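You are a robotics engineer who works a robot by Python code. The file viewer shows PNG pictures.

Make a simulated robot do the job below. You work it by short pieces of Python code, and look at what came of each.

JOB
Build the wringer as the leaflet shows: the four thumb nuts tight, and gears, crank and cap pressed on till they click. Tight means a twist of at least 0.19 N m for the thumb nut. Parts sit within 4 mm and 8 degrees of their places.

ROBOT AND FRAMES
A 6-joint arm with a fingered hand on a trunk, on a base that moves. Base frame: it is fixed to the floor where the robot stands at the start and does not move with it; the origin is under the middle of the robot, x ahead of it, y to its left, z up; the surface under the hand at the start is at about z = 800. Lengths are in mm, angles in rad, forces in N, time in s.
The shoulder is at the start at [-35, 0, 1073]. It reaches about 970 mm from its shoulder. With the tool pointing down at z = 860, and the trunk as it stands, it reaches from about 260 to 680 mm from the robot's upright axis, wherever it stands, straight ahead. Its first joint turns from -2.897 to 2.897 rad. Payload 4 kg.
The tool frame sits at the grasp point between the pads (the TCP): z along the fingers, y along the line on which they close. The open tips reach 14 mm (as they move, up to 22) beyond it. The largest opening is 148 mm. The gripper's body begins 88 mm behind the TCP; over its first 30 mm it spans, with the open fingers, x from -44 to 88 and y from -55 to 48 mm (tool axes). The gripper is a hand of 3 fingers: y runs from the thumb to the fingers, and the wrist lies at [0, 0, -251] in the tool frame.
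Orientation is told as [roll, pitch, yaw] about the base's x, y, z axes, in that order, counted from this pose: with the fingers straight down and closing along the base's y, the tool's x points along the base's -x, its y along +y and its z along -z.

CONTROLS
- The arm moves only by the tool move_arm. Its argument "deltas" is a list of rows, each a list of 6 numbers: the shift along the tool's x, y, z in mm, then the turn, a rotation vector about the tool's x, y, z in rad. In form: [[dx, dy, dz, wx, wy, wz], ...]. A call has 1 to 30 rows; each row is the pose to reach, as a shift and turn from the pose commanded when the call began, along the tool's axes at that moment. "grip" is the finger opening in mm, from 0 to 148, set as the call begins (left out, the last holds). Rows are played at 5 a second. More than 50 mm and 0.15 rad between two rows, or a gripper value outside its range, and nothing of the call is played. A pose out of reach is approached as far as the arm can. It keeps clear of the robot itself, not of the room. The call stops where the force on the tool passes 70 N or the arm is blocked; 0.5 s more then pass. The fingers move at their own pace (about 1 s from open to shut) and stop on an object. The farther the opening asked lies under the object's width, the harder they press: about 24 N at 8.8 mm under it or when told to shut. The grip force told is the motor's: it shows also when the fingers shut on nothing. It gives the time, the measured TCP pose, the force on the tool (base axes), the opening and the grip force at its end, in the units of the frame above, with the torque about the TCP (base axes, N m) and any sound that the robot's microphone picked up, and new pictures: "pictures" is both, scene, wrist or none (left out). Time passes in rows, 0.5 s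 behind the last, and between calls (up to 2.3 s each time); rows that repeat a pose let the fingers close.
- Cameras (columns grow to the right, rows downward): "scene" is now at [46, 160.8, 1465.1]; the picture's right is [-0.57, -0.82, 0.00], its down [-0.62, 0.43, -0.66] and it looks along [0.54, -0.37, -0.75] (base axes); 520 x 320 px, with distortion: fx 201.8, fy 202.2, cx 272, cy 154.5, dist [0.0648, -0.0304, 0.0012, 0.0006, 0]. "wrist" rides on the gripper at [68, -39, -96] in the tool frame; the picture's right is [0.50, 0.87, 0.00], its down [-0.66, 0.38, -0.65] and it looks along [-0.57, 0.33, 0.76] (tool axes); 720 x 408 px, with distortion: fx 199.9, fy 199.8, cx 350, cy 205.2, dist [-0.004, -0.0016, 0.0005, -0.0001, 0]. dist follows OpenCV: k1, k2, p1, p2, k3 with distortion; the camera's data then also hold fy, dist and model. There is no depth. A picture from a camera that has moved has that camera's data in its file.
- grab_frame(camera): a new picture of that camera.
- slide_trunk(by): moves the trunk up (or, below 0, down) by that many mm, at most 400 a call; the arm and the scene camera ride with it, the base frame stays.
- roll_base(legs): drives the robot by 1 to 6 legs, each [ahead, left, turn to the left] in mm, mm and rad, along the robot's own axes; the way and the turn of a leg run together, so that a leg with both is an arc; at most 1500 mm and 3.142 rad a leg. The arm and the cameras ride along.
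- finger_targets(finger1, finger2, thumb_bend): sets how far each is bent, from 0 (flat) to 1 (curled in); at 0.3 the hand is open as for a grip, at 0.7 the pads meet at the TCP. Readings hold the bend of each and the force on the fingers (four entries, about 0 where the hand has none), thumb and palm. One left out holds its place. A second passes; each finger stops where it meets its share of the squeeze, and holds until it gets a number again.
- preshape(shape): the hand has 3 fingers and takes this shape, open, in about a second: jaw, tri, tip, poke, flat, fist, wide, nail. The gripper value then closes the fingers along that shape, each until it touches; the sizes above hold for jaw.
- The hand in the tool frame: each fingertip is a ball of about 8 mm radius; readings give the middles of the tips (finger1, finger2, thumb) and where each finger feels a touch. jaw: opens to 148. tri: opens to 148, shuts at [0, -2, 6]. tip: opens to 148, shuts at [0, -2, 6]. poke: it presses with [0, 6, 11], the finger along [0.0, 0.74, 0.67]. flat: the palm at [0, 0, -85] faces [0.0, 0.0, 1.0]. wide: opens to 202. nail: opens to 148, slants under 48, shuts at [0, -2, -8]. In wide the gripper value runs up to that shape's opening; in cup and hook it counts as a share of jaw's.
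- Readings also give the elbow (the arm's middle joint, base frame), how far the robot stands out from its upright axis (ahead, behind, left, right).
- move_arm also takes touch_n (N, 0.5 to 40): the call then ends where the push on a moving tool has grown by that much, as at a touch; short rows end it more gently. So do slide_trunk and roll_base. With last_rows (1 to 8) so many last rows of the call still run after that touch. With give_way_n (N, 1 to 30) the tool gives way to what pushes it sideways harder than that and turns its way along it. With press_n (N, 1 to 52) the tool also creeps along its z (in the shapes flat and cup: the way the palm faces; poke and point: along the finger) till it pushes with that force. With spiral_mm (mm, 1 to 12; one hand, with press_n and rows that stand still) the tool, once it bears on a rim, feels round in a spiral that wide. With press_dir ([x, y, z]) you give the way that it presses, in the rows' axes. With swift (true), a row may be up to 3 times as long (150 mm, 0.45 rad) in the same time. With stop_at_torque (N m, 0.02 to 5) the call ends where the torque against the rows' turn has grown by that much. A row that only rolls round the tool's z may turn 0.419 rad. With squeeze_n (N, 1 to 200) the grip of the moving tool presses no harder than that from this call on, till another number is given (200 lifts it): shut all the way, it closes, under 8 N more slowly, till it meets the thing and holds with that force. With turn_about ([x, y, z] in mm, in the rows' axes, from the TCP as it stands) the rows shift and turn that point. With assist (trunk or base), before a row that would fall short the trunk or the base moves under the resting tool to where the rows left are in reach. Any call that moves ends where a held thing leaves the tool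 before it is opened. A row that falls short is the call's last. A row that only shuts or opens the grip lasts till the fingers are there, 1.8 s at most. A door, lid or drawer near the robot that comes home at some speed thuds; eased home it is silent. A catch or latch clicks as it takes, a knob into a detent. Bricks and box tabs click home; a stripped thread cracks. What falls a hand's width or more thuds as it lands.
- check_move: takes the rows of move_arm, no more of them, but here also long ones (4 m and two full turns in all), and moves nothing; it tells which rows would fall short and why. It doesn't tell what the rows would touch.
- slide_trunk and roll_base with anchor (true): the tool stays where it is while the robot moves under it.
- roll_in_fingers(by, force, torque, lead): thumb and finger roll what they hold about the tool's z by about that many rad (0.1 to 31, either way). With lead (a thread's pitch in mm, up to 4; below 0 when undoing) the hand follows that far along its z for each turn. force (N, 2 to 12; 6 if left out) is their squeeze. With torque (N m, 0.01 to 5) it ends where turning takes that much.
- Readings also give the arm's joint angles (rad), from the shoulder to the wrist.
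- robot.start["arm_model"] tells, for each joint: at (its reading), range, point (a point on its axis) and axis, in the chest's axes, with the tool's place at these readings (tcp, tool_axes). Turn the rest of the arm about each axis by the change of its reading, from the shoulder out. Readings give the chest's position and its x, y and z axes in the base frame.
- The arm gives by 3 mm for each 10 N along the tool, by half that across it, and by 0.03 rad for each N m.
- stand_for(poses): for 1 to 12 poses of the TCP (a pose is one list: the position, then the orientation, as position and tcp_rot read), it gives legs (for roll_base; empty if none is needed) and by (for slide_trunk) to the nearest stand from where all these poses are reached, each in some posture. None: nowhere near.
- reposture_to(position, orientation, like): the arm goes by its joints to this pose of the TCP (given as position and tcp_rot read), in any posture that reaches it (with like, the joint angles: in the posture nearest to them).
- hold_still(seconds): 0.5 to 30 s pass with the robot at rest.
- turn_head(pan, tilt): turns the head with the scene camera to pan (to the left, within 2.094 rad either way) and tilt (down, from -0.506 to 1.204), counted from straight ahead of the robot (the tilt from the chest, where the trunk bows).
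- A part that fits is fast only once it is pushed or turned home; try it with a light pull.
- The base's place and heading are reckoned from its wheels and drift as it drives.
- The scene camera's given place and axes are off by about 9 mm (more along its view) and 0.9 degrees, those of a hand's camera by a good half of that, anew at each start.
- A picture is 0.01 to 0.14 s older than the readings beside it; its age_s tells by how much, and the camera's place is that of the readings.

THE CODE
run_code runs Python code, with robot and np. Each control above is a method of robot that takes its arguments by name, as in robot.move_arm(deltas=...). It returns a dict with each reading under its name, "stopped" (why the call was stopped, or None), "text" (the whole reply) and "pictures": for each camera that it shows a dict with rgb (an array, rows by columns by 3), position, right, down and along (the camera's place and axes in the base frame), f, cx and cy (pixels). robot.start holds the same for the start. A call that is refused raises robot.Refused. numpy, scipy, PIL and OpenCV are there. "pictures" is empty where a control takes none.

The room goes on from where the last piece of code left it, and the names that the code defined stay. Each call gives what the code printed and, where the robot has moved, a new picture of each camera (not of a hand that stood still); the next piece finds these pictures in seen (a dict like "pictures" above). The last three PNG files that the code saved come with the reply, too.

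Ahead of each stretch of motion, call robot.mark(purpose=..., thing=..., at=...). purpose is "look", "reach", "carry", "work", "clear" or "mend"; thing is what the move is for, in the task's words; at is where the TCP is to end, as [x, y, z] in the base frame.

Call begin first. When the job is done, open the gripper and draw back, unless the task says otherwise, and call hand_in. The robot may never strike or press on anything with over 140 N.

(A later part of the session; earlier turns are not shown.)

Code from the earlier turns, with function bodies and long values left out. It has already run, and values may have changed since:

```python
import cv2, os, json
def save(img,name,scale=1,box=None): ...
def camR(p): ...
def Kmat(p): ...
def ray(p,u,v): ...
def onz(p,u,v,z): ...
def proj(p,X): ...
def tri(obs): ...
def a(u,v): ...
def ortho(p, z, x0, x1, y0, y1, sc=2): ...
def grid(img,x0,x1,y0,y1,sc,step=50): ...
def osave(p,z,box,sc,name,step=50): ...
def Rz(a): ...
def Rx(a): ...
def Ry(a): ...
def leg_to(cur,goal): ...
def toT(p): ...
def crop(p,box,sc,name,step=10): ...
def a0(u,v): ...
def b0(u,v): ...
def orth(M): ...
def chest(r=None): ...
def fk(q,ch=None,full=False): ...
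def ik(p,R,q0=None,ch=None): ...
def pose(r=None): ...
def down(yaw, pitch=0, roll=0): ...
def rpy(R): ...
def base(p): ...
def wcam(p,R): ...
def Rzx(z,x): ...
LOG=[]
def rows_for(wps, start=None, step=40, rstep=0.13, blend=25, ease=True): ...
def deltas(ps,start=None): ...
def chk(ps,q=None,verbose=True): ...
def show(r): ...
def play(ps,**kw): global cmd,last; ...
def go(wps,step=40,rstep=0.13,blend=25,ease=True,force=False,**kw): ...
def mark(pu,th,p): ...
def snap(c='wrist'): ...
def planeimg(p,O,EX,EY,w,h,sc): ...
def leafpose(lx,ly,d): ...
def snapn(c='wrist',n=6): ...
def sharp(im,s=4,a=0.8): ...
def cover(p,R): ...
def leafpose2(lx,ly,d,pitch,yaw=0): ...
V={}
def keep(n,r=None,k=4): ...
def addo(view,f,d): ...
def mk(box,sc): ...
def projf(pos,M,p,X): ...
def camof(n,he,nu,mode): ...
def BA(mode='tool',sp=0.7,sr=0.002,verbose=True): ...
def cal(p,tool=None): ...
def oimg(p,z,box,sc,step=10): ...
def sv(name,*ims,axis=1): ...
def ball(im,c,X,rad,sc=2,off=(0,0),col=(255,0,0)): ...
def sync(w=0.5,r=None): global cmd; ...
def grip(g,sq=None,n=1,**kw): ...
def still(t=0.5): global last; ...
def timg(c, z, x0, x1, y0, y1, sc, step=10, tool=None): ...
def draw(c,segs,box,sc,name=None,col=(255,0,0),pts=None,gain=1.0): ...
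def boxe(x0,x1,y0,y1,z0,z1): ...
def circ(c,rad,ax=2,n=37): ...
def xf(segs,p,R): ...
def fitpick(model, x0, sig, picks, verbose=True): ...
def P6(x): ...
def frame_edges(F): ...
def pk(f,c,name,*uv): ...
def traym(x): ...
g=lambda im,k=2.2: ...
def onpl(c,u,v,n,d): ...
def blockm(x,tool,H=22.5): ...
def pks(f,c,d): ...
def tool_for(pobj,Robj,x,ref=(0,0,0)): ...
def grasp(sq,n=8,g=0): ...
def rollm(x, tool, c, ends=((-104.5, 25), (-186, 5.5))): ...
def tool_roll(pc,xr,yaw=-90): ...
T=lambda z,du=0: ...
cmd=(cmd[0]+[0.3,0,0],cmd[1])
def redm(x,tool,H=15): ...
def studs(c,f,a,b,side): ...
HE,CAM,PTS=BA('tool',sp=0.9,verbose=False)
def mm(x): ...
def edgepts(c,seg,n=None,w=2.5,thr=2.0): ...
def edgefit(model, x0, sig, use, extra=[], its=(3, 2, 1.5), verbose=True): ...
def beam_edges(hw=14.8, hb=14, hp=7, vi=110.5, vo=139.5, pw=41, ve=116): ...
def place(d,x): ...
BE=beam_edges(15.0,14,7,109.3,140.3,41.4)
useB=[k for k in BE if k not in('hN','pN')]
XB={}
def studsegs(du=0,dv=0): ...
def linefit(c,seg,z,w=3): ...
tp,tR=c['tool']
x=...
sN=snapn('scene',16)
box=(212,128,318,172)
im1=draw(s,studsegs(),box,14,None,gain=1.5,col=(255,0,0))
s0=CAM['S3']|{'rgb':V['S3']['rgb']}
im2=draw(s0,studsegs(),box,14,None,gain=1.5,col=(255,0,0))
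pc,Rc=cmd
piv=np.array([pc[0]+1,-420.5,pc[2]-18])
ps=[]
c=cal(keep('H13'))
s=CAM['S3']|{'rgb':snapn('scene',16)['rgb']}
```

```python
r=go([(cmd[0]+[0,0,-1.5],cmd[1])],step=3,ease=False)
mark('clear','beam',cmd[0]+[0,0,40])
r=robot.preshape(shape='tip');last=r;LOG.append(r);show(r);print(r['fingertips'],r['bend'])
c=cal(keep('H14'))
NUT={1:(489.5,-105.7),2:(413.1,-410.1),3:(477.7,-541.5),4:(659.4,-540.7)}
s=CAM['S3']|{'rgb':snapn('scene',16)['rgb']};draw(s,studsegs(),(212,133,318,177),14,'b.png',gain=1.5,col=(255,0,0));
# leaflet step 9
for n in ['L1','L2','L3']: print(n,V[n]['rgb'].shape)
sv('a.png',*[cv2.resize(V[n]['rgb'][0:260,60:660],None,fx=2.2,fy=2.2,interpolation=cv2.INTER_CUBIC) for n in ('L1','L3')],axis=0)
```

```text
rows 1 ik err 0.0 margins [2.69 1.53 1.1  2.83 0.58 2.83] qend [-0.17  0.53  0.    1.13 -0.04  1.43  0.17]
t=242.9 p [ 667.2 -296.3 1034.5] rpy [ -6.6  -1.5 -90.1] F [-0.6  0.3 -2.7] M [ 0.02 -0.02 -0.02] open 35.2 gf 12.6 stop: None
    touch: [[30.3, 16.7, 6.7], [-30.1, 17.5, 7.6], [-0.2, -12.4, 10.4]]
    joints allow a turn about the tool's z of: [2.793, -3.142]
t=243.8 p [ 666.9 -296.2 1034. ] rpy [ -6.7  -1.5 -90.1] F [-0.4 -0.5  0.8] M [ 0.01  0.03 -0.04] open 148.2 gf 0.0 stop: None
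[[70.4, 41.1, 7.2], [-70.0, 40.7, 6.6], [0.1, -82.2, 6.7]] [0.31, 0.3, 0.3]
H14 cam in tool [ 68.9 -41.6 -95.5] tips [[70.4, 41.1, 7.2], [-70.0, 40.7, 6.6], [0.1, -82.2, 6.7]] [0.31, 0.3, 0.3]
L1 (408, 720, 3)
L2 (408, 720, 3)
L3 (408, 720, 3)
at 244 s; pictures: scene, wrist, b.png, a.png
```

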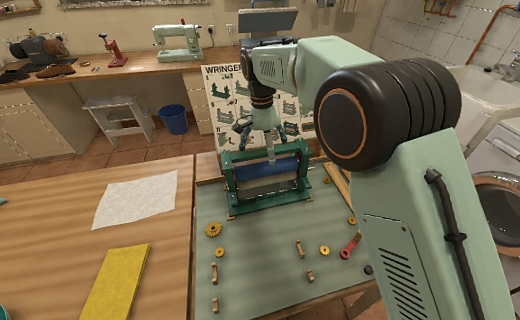

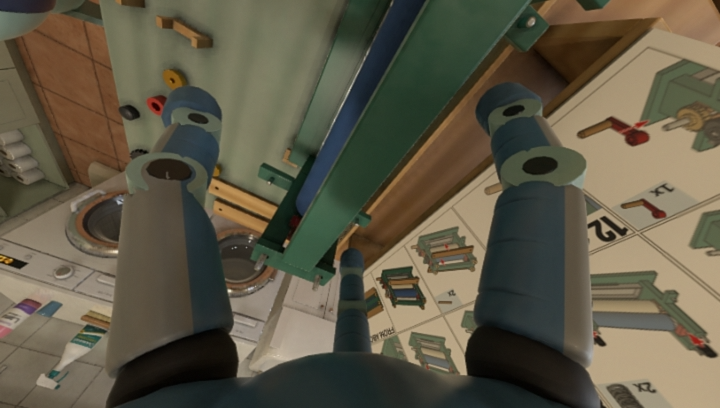

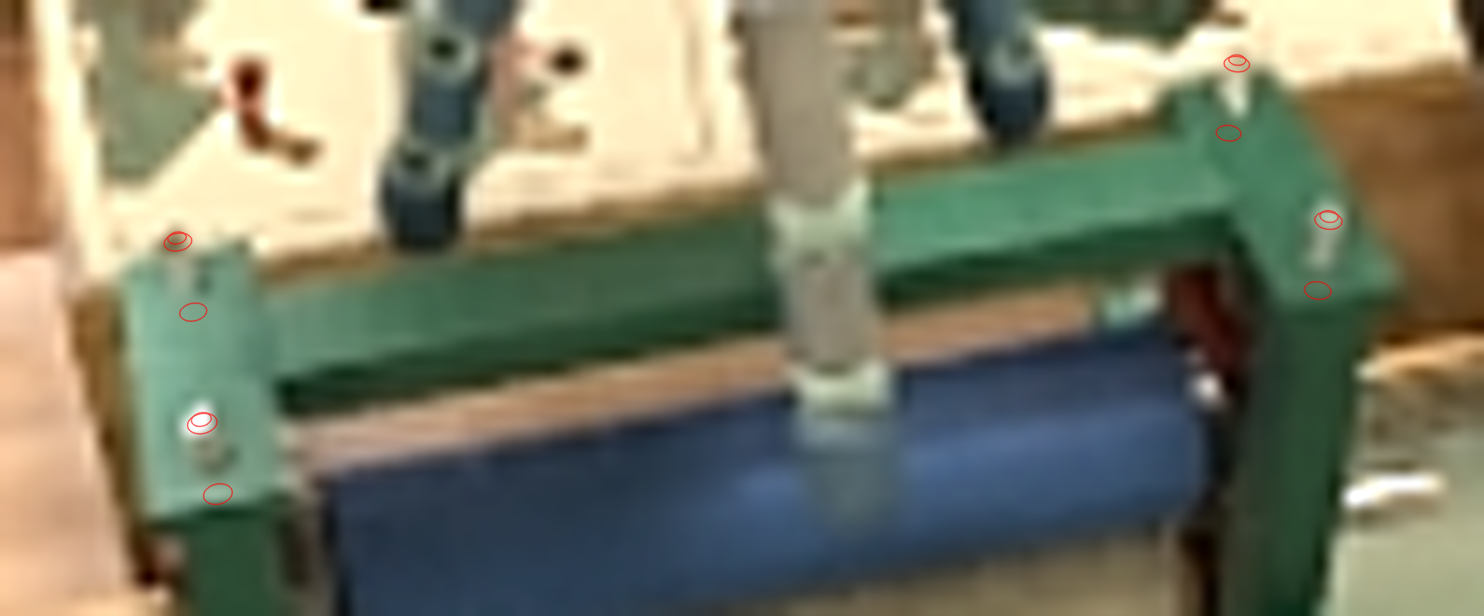

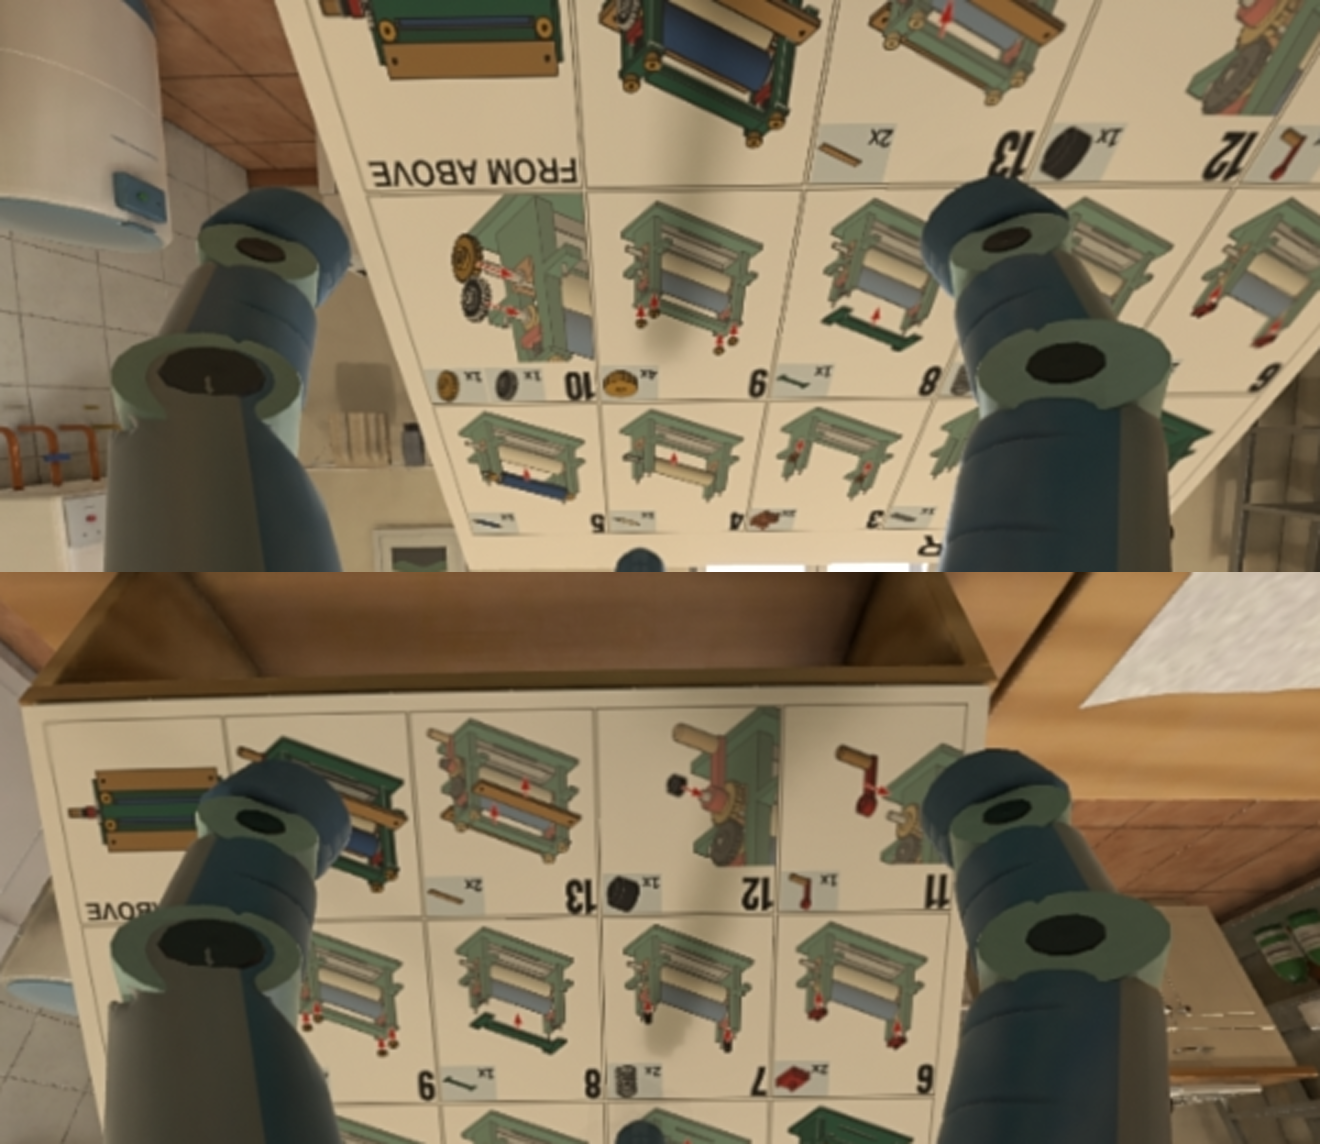

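```python
def cr(n,box,sc,rot=True,gain=1.3):
    im=np.clip(V[n]['rgb'][box[1]:box[3],box[0]:box[2]]*gain,0,255).astype(np.uint8)
    im=cv2.resize(im,None,fx=sc,fy=sc,interpolation=cv2.INTER_CUBIC);return im[::-1,::-1] if rot else im
sv('a.png',cr('L1',(325,0,445,80),7),cr('L1',(325,105,425,185),7))
sv('b.png',cr('H8',(150,110,230,190),7,False,1.6),cr('G3',(548,115,628,195),7,False,1.6))
```

```text
at 244 s; pictures: a.png, b.png
```

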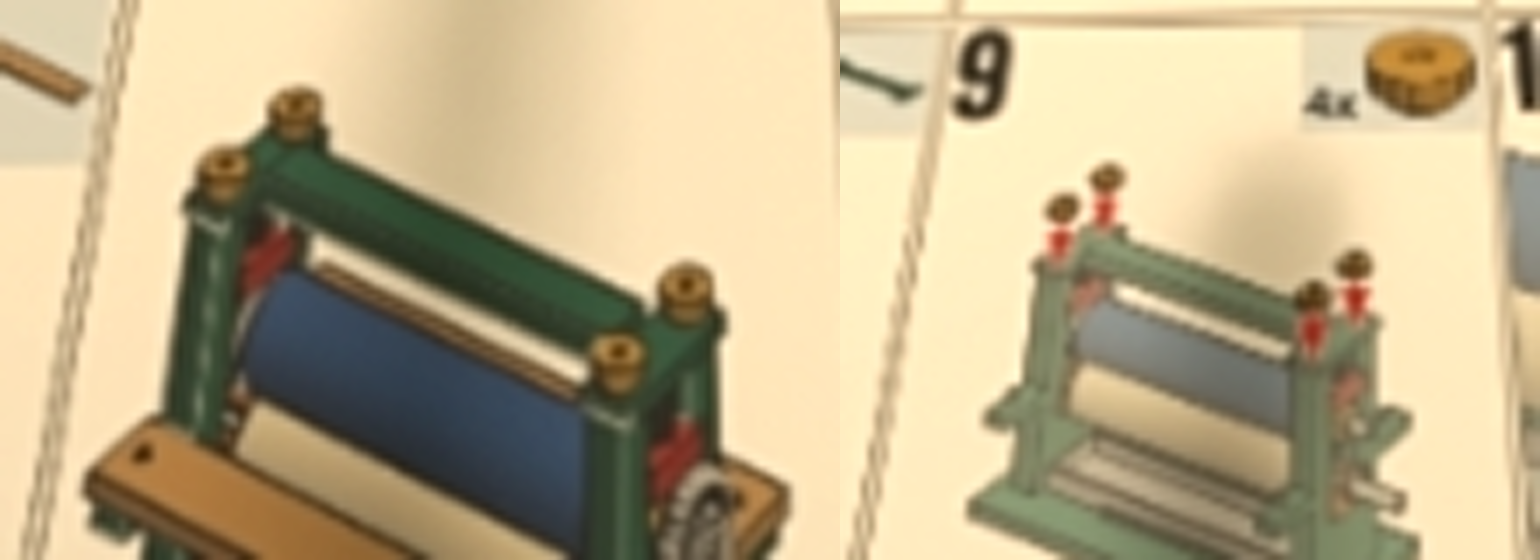

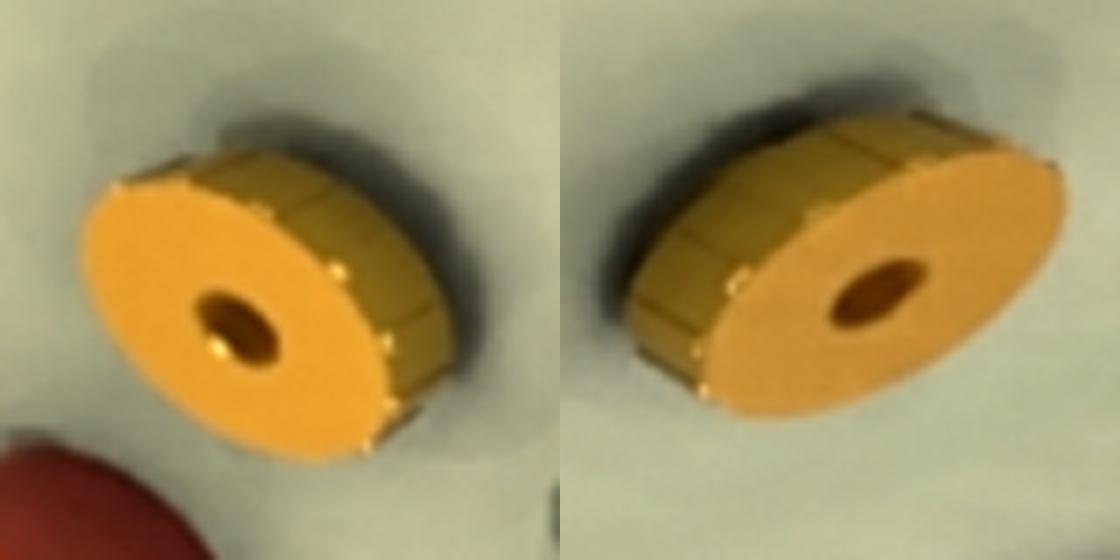

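```python
def holecen(c,P,rad=4.5):
    q=proj(c,P)[0];im=c['rgb'].astype(float)[...,0]
    for it in range(4):
        yy,xx=np.mgrid[int(q[1])-9:int(q[1])+10,int(q[0])-9:int(q[0])+10];a_=im[yy,xx];m_=np.hypot(xx-q[0],yy-q[1])<rad+(3 if it==0 else 0)
        hi=np.percentile(a_[m_],85);w=np.clip(hi*.85-a_,0,None)*m_;q=np.array([(w*xx).sum(),(w*yy).sum()])/w.sum()
    return q
obs=[];ims=[]
for n in ['G1','G3','H1','H4','H8','H9','C1']:
    c=cal(V[n]);q=proj(c,(413.1,-410.1,825))[0]
    if not(30<q[0]<690 and 30<q[1]<378): continue
    q=holecen(c,(413.1,-410.1,825),5);obs.append((c,*q))
    im=draw(c,[],(int(q[0])-30,int(q[1])-30,int(q[0])+30,int(q[1])+30),4,None,pts=[q],gain=1.4);ims.append(im)
X,e=tri(obs[:6]);print(X,e)
ims=[]
for c,*q in obs[:6]:
    P=onz(c,*q,X[2]);ims.append(draw(c,[circ(P,13),circ(P-[0,0,9],13),circ(np.r_[P[:2],812],8)],(int(q[0])-36,int(q[1])-36,int(q[0])+36,int(q[1])+36),7,None,gain=1.4))
sv('a.png',np.concatenate(ims[:3],1),np.concatenate(ims[3:],1),axis=0)
```

```text
[ 412.517 -411.052  825.372] [array([ 1.7, -1. ]), array([-0.2, -1.4]), array([1.2, 1.5]), array([-0.8, -0.5]), array([0.8, 0.6]), array([0. , 0.8])]
at 244 s; pictures: a.png
```

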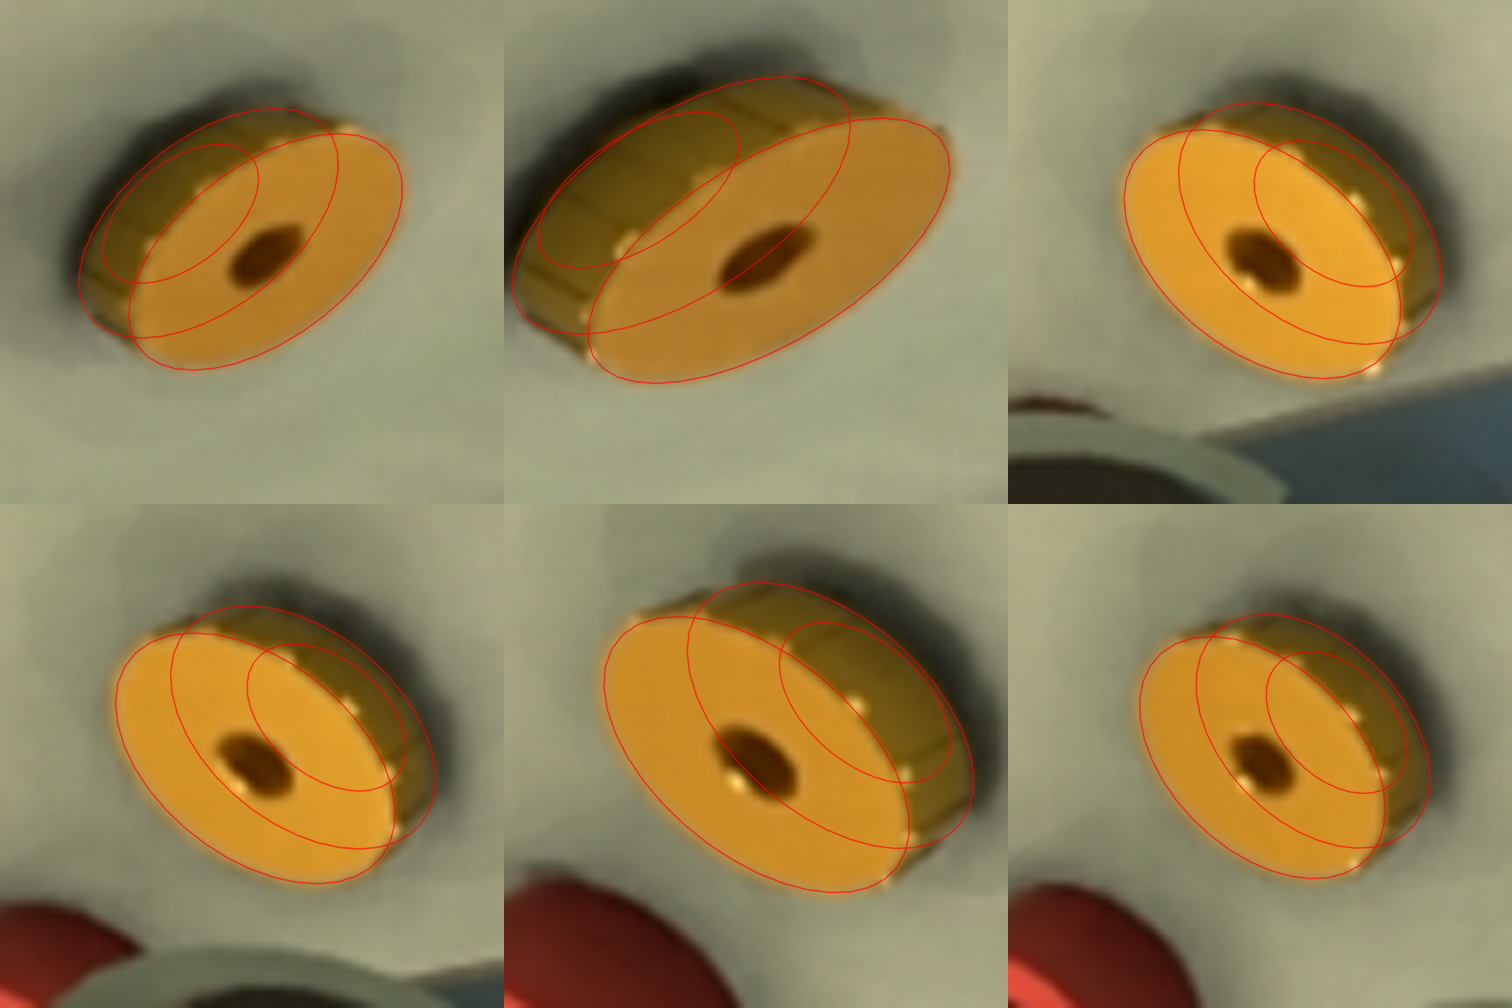

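```python
Rn=down(-50);pn=np.r_[NUT[1],862.]
mark('reach','thumb nut',np.r_[NUT[1],829.5])
r=go([(cmd[0]+[0,0,50],down(-88)),(np.array([540,-160,1060.]),down(-62)),(pn+[0,0,70],Rn),(pn,Rn)],step=45,blend=35,grip=46,squeeze_n=14)
c=cal(keep('N1'))
q=holecen(c,np.r_[NUT[1],825.6],5);P=onz(c,*q,825.6);tp,tR=c['tool'];print(P,P-tp)
draw(c,[circ(P,13.25)],(250,60,450,260),4,'a.png',pts=[q]);
```

```text
rows 12 ik err 0.0 margins [2.23 1.58 0.69 2.7  0.6  2.85] qend [-0.62  0.46  0.    1.87 -0.16  0.67  0.04]
t=246.7 p [ 490.4 -104.   861.1] rpy [ -0.1  -0.1 -50.4] F [ 0.2 -0.3 -0.3] M [-0.   -0.01 -0.02] open 46.4 gf 0.2 stop: None
    joints allow a turn about the tool's z of: [2.967, -2.967]
N1 cam in tool [ 69.  -40.5 -94.9] tips [[27.7, 14.2, 6.2], [-28.0, 16.7, 6.3], [0.0, -30.1, 5.5]] [0.58, 0.58, 0.57]
[ 487.354 -106.3    825.6  ] [ -3.06   -2.272 -35.5  ]
at 247 s; pictures: scene, wrist, a.png
```

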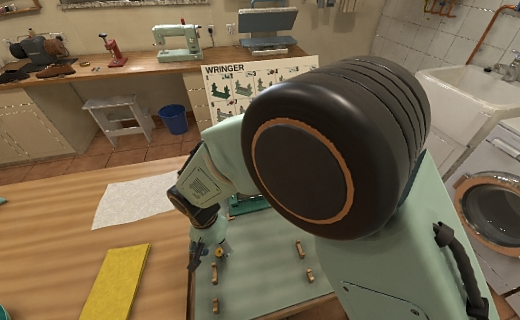

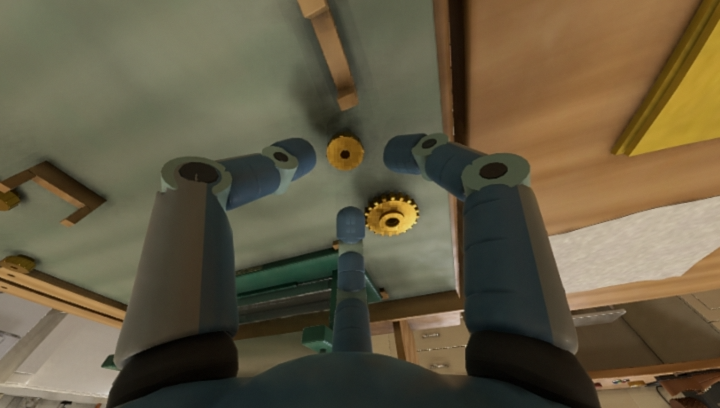

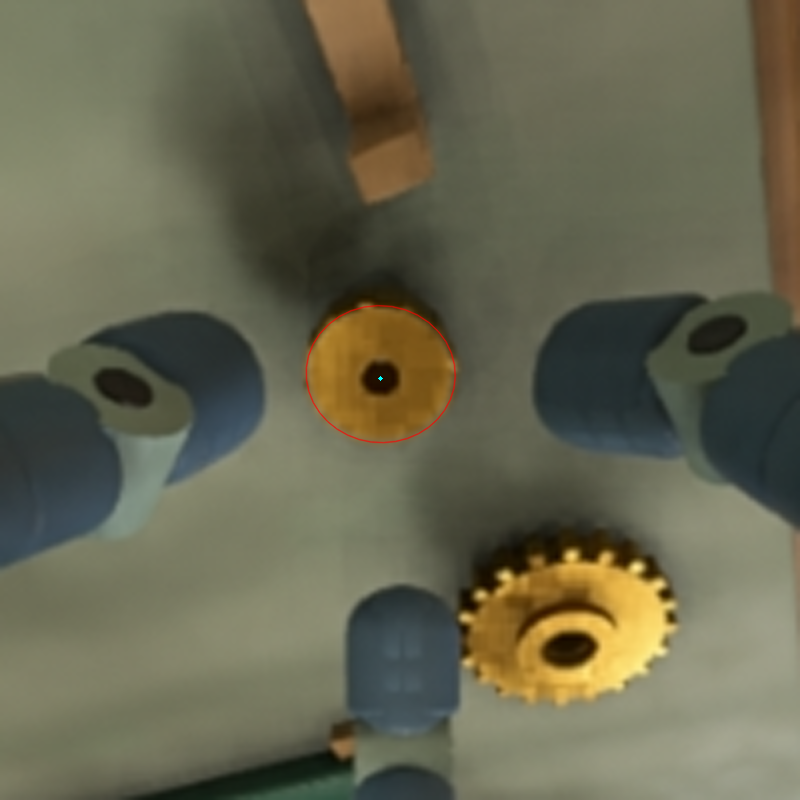

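```python
d=P-tp;pg=cmd[0]+[d[0],d[1],828.6-tp[2]]
r=go([(pg+[0,0,12],Rn),(pg,Rn)],step=18,blend=5)
keep('N2')
r=grasp(14,n=5)
c=cal(keep('N3'))
sv('a.png',*[cv2.resize(V[n]['rgb'][110:260,270:430],None,fx=4.5,fy=4.5,interpolation=cv2.INTER_CUBIC) for n in ('N2','N3')])
```

```text
rows 2 ik err 0.0 margins [2.24 1.54 0.67 2.69 1.37 2.95] qend [-0.62  0.52  0.    1.89 -0.17  0.6   0.05]
t=247.6 p [ 487.2 -107.7  828.6] rpy [  0.1  -0.1 -50.4] F [-0.1 -0.3 -0.1] M [-0.03  0.02 -0.04] open 46.4 gf 0.0 stop: None
    joints allow a turn about the tool's z of: [2.967, -2.967]
N2 cam in tool [ 68.  -40.4 -95.6] tips [[27.7, 14.2, 6.2], [-28.0, 16.7, 6.3], [0.5, -31.2, 6.0]] [0.58, 0.58, 0.57]
t=249.5 p [ 487.2 -107.7  828.5] rpy [  0.1  -0.1 -50.4] F [-0.7 -0.4  1. ] M [0.01 0.02 0.01] open 23.0 gf 9.5 stop: None
    mean force: [-0.14, -0.06, 0.21]
    touch: [[12.0, 6.7, 5.5], [-9.9, 5.7, 5.3], [-0.2, -13.5, 6.2]]
    joints allow a turn about the tool's z of: [2.967, -2.967]
   tips [[15.8, 9.9, 5.9], [-14.9, 9.7, 3.9], [0.2, -18.0, 4.9]] ff [8.5, 8.1, 0.0, 0.0, 7.8, 0.0] [0.65, 0.65, 0.64]
t=250.1 p [ 487.2 -107.7  828.6] rpy [  0.1  -0.1 -50.4] F [-0.  -0.8 -0.1] M [ 0.02 -0.04 -0.05] open 23.0 gf 9.6 stop: None
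    mean force: [-0.23, -0.15, 0.19]
    touch: [[11.2, 6.4, 4.7], [-10.4, 5.7, 5.1], [0.4, -12.9, 5.0]]
   tips [[16.1, 9.4, 5.3], [-14.9, 9.7, 3.9], [0.2, -18.0, 4.9]] ff [8.8, 8.0, 0.0, 0.0, 7.9, 0.0] [0.65, 0.65, 0.64]
t=250.7 p [ 487.2 -107.7  828.6] rpy [  0.1  -0.1 -50.4] F [ 1.  -0.  -0.3] M [ 0.01 -0.01  0.  ] open 23.0 gf 10.6 stop: None
    mean force: [0.06, 0.07, 0.18]
    touch: [[10.9, 5.1, 4.4], [-10.4, 6.3, 5.1], [0.2, -13.0, 5.9]]
   tips [[16.1, 9.4, 5.3], [-14.9, 9.7, 3.9], [0.2, -18.0, 4.9]] ff [8.7, 8.1, 0.0, 0.0, 8.0, 0.0] [0.65, 0.65, 0.64]
N3 cam in tool [ 68.  -40.3 -95.5] tips [[16.1, 9.4, 5.3], [-14.9, 9.7, 3.9], [0.2, -18.0, 4.9]] [0.65, 0.65, 0.64]
at 251 s; pictures: scene, wrist, a.png
```

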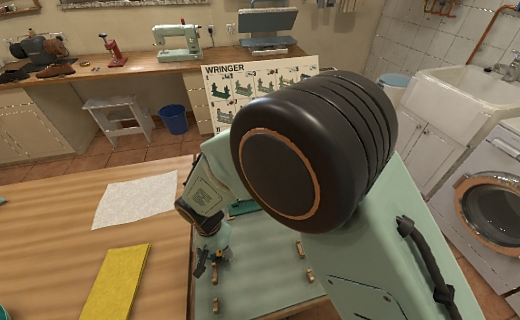

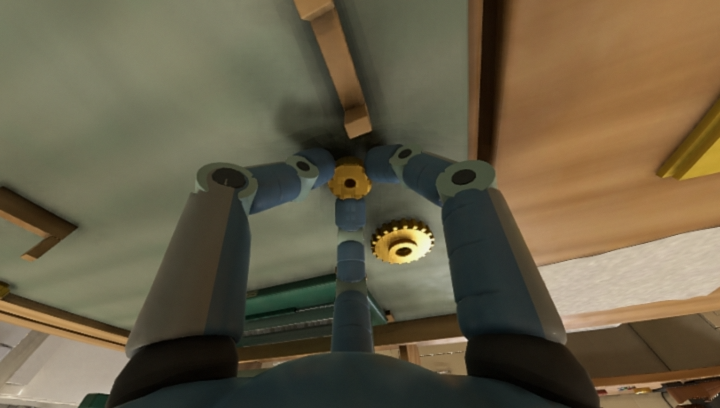

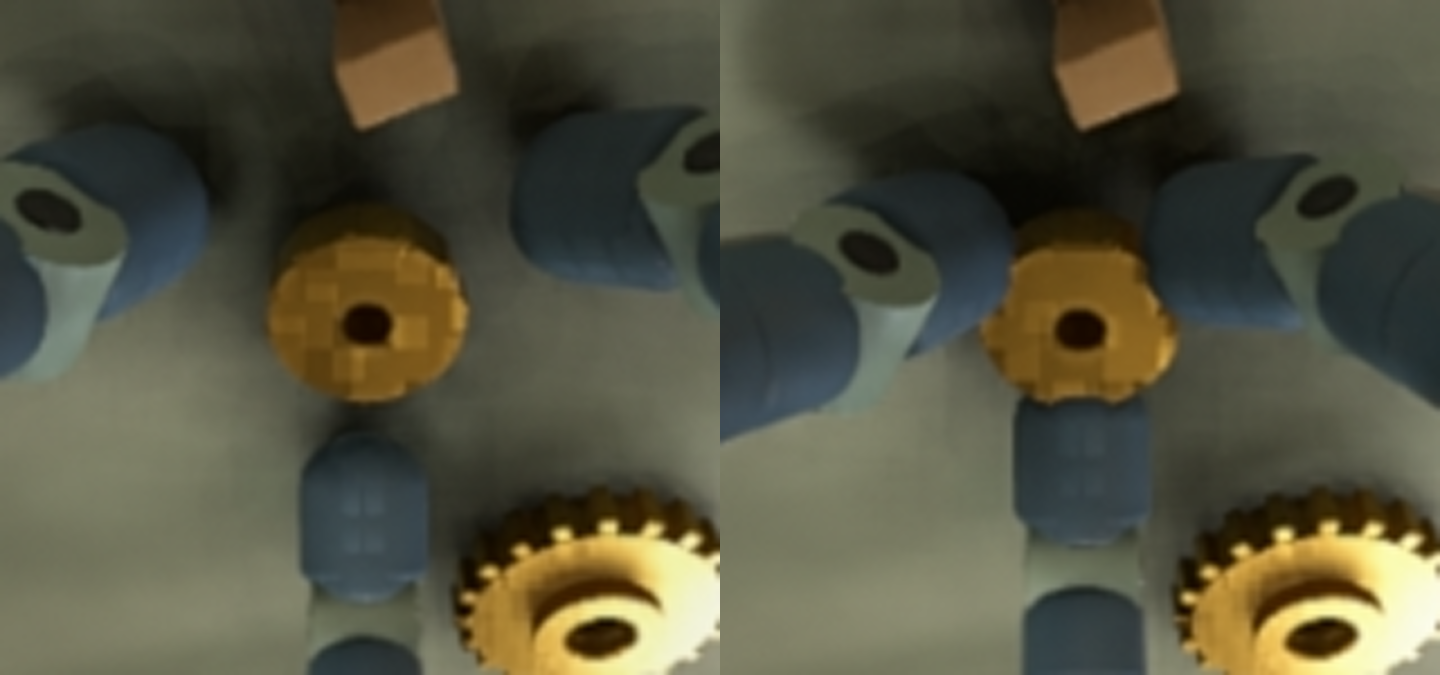

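```python
STUD={'LB':(697.5,-170.3),'LF':(638.8,-170.3),'RB':(697.5,-420.5),'RF':(638.8,-420.5)}
Rs=down(80);ph=np.r_[STUD['LB'],1082.]
mark('carry','thumb nut',np.r_[STUD['LB'],1050.])
r=go([(cmd[0]+[0,0,60],down(-45)),(np.array([560,-125,1085.]),down(25)),(ph+[-15,5,14],down(76)),(ph,Rs)],step=45,rstep=.145,blend=40)
r=still(0.5)
c=cal(keep('N4'))
f=crop(c,(290,100,410,220),8,'a.png')
```

```text
rows 18 ik err 0.0 margins [2.24 1.41 0.67 2.7  0.46 0.4 ] qend [-0.37  0.65  0.    0.78 -0.06  1.55 -2.61]
t=254.8 p [ 696.8 -169.7 1080.9] rpy [ 0.2 -0.  79.9] F [ 0.1 -0.  -0.2] M [-0.02  0.01 -0.01] open 23.0 gf 9.3 stop: None
    touch: [[12.8, 6.0, 6.2], [-9.9, 6.1, 4.9], [-0.1, -12.9, 4.7]]
    joints allow a turn about the tool's z of: [5.585, -0.349]
t=255.3 p [ 696.8 -169.7 1080.9] rpy [ 0.2  0.1 79.8] F [ 0.2 -0.6  0. ] M [-0.03 -0.   -0.03] open 23.3 gf 9.7 stop: None
    mean force: [0.05, 0.1, -0.71]
    touch: [[12.5, 5.7, 6.0], [-9.9, 6.4, 4.7], [-0.5, -12.6, 5.2]]
   tips [[16.4, 7.1, 4.9], [-14.9, 9.7, 3.9], [0.2, -18.0, 4.9]] ff [8.9, 8.5, 0.0, 0.0, 9.2, 0.0] [0.65, 0.65, 0.64]
N4 cam in tool [ 70.3 -38.5 -96. ] tips [[16.4, 7.1, 4.9], [-14.9, 9.7, 3.9], [0.2, -18.0, 4.9]] [0.65, 0.65, 0.64]
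at 255 s; pictures: scene, wrist, a.png
```

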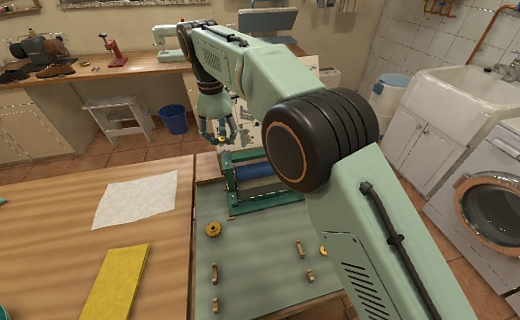

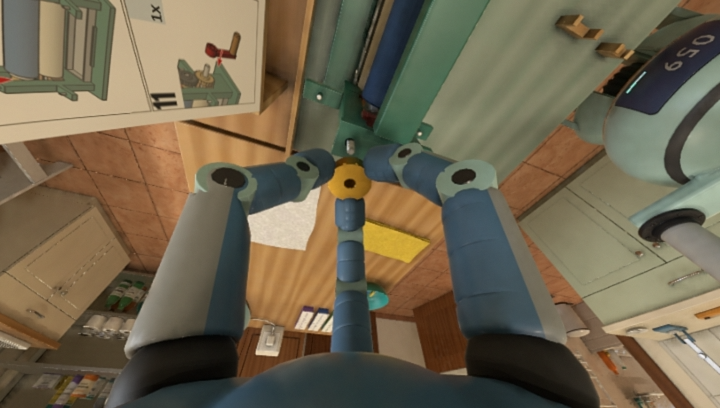

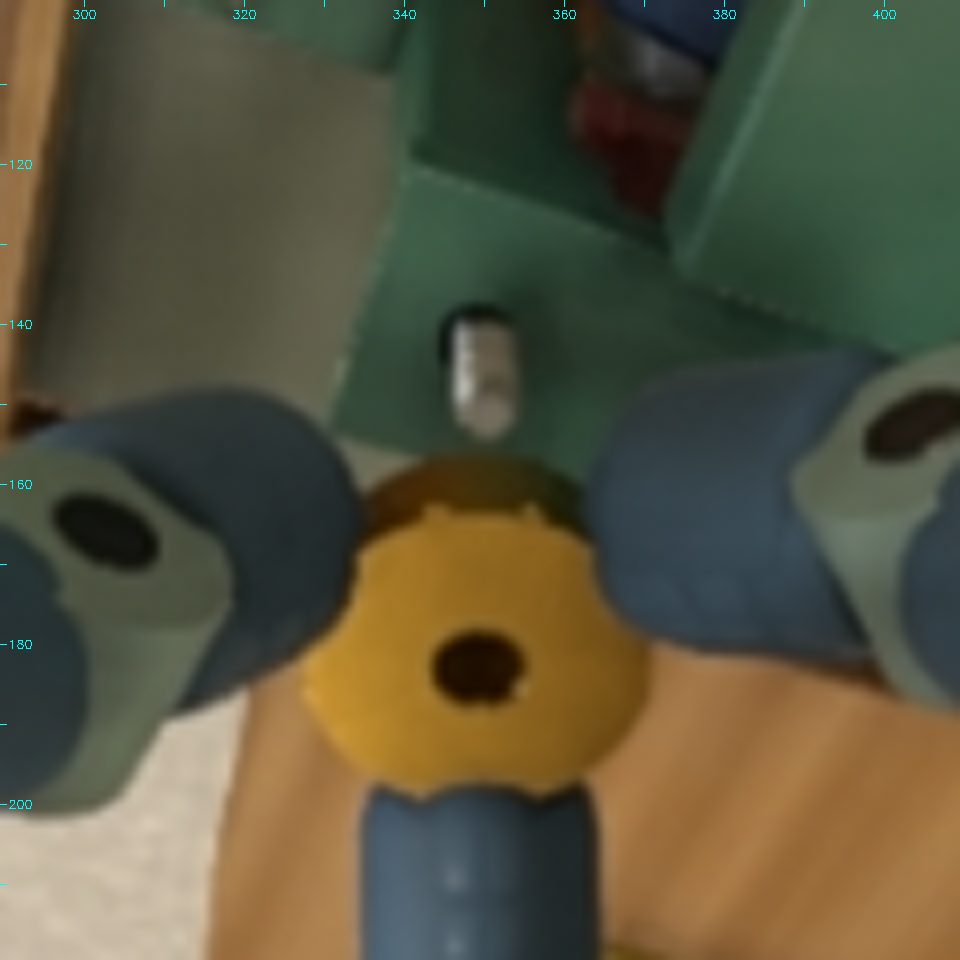

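```python
tp,tR=c['tool']
Nn=onz(c,*f(478,668)[1:],tp[2]-2.6);St=onz(c,*f(487,412)[1:],1034);Sb=onz(c,*f(478,340)[1:],1019)
print('nut',Nn.round(2),(tR.T@(Nn-tp)).round(2),'stud',St.round(2),'plate hole',Sb.round(2),'d',(St-Nn).round(2))
draw(c,[circ(Nn,13.25),circ(Nn,3),circ(Nn-[0,0,9],13.25),circ(St,2),circ(St-[0,0,1.2],3),circ(np.r_[St[:2],1019],3)],(315,125,385,210),11,'a.png',gain=1.5);
```

```text
nut [ 696.9 -169.7 1078.3] [ 0.03 -0.07  2.6 ] stud [ 695.32 -168.86 1034.  ] plate hole [ 696.2  -169.16 1019.  ] d [ -1.59   0.84 -44.3 ]
at 255 s; pictures: a.png
```

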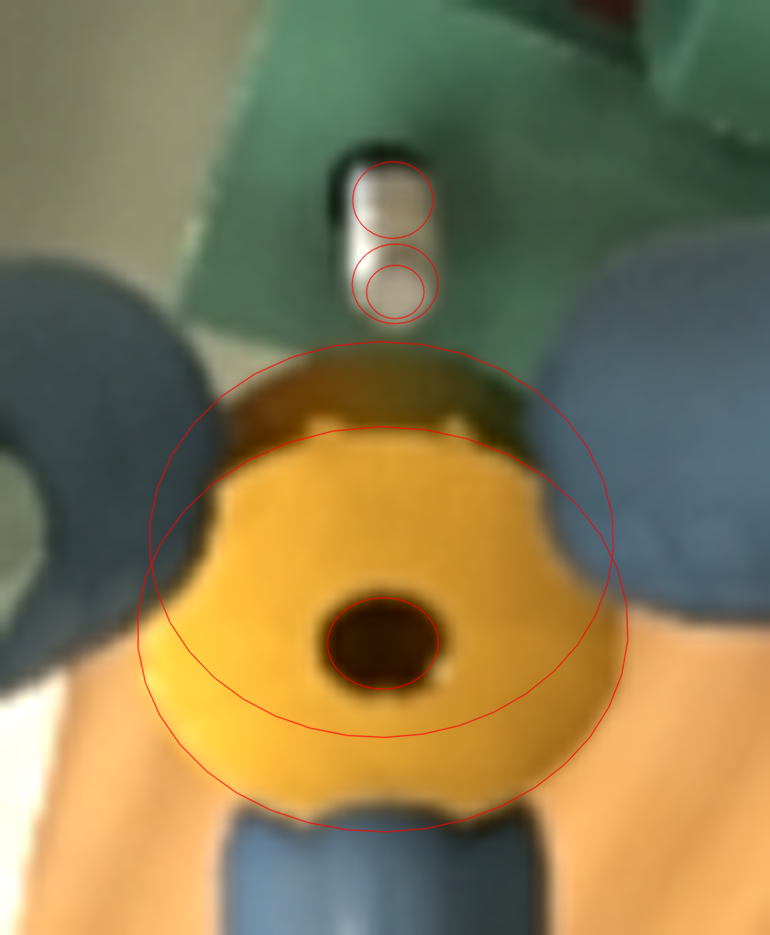

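```python
p0=cmd[0]+[-1.5,0.6,0];dz=cmd[0][2]-tp[2]
r=go([(np.r_[p0[:2],1056+dz],Rs)],step=14)
r=go([(np.r_[p0[:2],1038+dz],Rs)],step=2,ease=False,touch_n=2.5)
print(r['fingertips'],r['finger forces'])
c=cal(keep('N5'))
f=crop(c,(290,100,410,220),8,'a.png')
```

```text
rows 2 ik err 0.0 margins [2.49 1.41 0.8  2.8  0.5  0.4 ] qend [-0.37  0.64  0.    0.87 -0.06  1.47 -2.6 ]
t=256.0 p [ 695.1 -169.9 1056.9] rpy [ 0.2  0.1 79.8] F [-0.3 -0.1  0.3] M [-0.02  0.03 -0.02] open 23.3 gf 9.5 stop: None
    touch: [[12.3, 6.1, 4.5], [-9.9, 5.9, 4.9], [0.2, -13.0, 5.0]]
    joints allow a turn about the tool's z of: [5.585, -0.349]
rows 9 ik err 0.0 margins [2.49 1.42 0.85 2.8  0.55 0.4 ] qend [-0.37  0.64  0.    0.92 -0.06  1.42 -2.6 ]
t=258.6 p [ 695.  -170.1 1041.2] rpy [ 0.2  0.1 79.8] F [1.3 1.4 1.6] M [-0.05  0.04  0.04] open 23.3 gf 11.9 stop: stopped in row 9: the force on the tool changed by as much as was asked; the commanded pose now lies on the row's line, as far along as the tool got
    touch: [[11.0, 6.0, 5.9], [-10.5, 5.9, 5.3], [1.2, -12.9, 5.2]]
    joints allow a turn about the tool's z of: [5.585, -0.349]
    stopped in row 9: the force on the tool changed by as much as was asked; the commanded pose now lies on the row's line, as far along as the tool got
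[[16.4, 7.1, 4.9], [-15.0, 7.7, 4.5], [0.2, -18.0, 4.9]] [12.7, 9.9, 0.0, 0.0, 10.6, 0.0]
N5 cam in tool [ 68.5 -39.5 -95.6] tips [[16.4, 7.1, 4.9], [-15.0, 7.7, 4.5], [0.2, -18.0, 4.9]] [0.65, 0.65, 0.64]
at 259 s; pictures: scene, wrist, a.png
```

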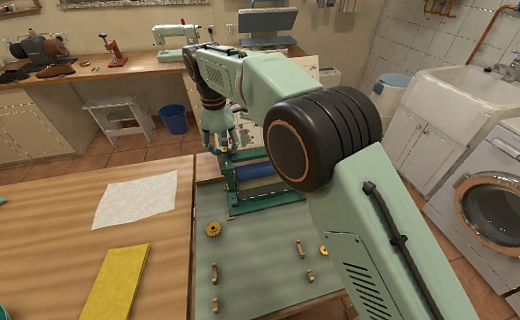

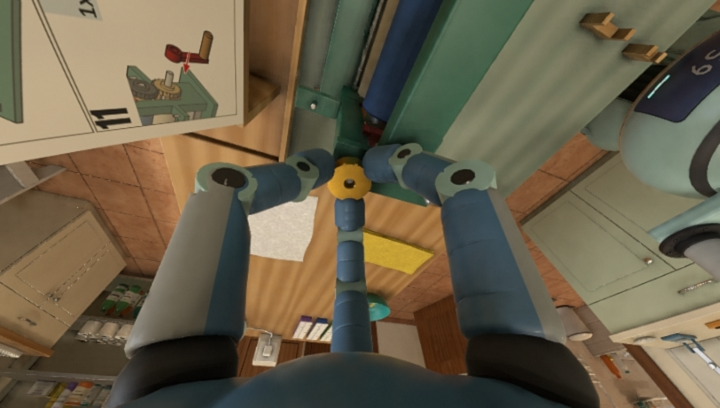

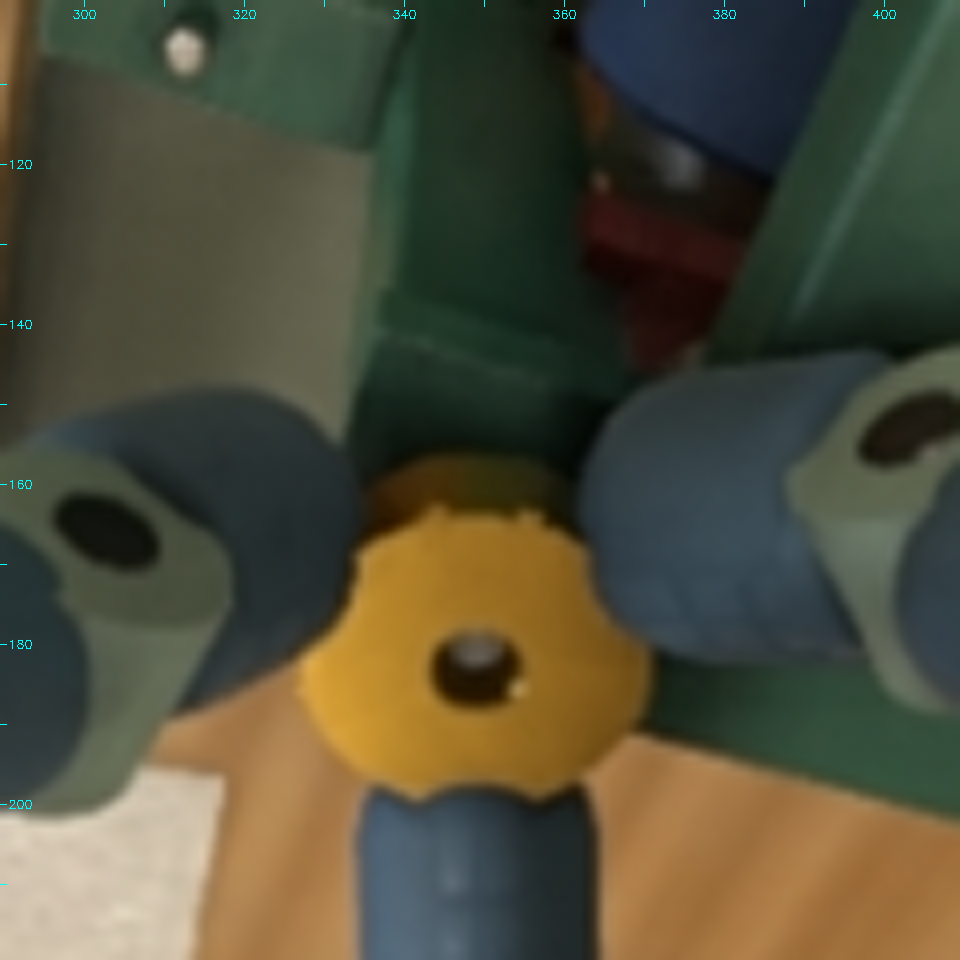

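```python
def yawof(R): return np.degrees(np.arctan2(-R[0,1],R[1,1]))
def twist(ang,step=0.3,dz=0,**kw):
    # ang>0: clockwise seen from above, about the tool's z
    global cmd,last
    n=int(np.ceil(abs(ang)/step));rows=[[0,0,dz*k/n,0,0,0] for k in range(1,n+1)]
    for k in range(n): rows[k][5]=ang*(k+1)/n
    p0,R0_=cmd
    r=robot.move_arm(deltas=rows,**kw);last=r;LOG.append(r);show(r)
    if r['stopped'] or 'press_n' in kw or 'give_way_n' in kw: cmd=pose(r)
    else: cmd=(p0+R0_[:,2]*dz,R0_@Rz(ang))
    print('   yaw %.1f'%yawof(pose(r)[1]),'tips',r['fingertips'],'ff',r['finger forces'],'q7',r['joint angles'][6]);return r
mark('work','thumb nut',cmd[0]-[0,0,5])
r=twist(3.0,0.3,press_n=3,stop_at_torque=0.15)
c=cal(keep('N6'))
f=crop(c,(290,100,410,220),8,'a.png')
```

```text
t=261.1 p [ 695.1 -170.9 1038.7] rpy [  0.2  -0.2 -92.3] F [ 0.3 -0.6  3.4] M [0.02 0.   0.03] open 22.9 gf 13.8 stop: None
    touch: [[10.9, 6.6, 5.4], [-11.4, 6.7, 4.3], [0.2, -12.1, 5.0]]
    joints allow a turn about the tool's z of: [2.618, -3.316]
   yaw -92.3 tips [[16.1, 8.9, 5.0], [-15.1, 9.2, 4.8], [-0.3, -16.7, 5.4]] ff [12.8, 13.4, 0.0, 0.0, 13.4, 0.0] q7 0.408
N6 cam in tool [ 67.4 -39.3 -97.1] tips [[16.1, 8.9, 5.0], [-15.1, 9.2, 4.8], [-0.3, -16.7, 5.4]] [0.65, 0.65, 0.64]
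at 261 s; pictures: scene, wrist, a.png
```

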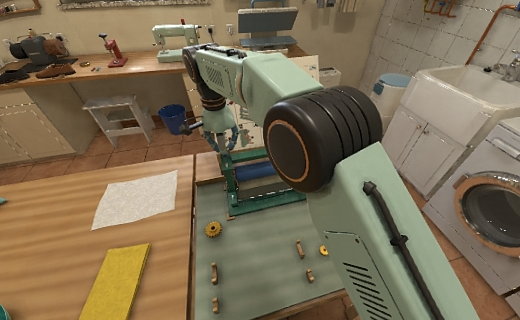

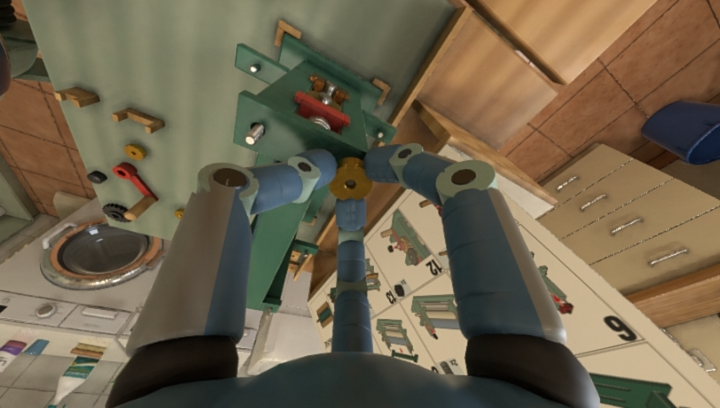

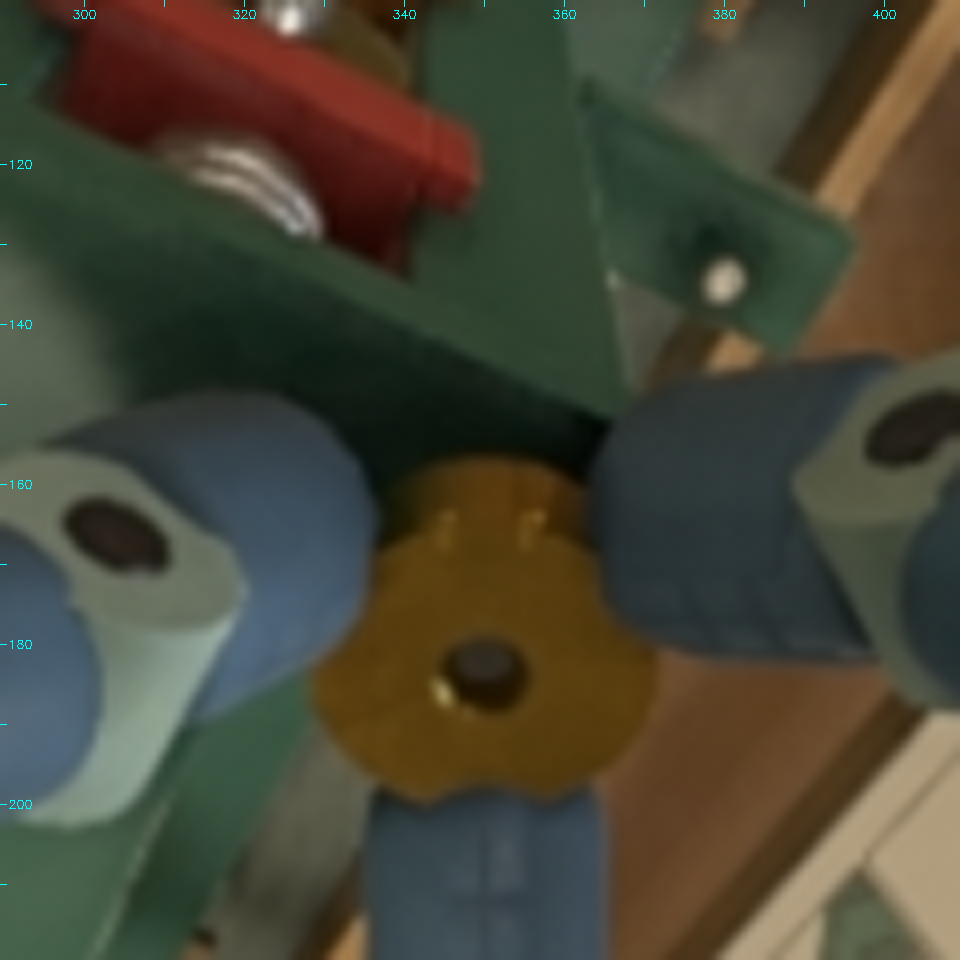

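```python
r=twist(2.45,0.3,stop_at_torque=0.12)
c=cal(keep('N7'))
f=crop(c,(290,100,410,220),8,'a.png')
```

```text
t=263.4 p [ 695.2 -170.4 1038.7] rpy [ -0.3   0.2 127.3] F [0.4 0.1 0.5] M [-0.03  0.01  0.06] open 22.5 gf 10.1 stop: None
    touch: [[11.6, 6.0, 4.7], [-10.7, 5.8, 4.9], [-0.2, -13.7, 4.9]]
    joints allow a turn about the tool's z of: [0.0, -5.76]
   yaw 127.3 tips [[16.1, 8.9, 5.0], [-14.1, 7.6, 5.1], [-0.2, -18.4, 5.8]] ff [11.3, 12.0, 0.0, 0.0, 11.9, 0.0] q7 2.859
N7 cam in tool [ 68.8 -39.3 -97.9] tips [[16.1, 8.9, 5.0], [-14.1, 7.6, 5.1], [-0.2, -18.4, 5.8]] [0.65, 0.65, 0.64]
at 263 s; pictures: scene, wrist, a.png
```

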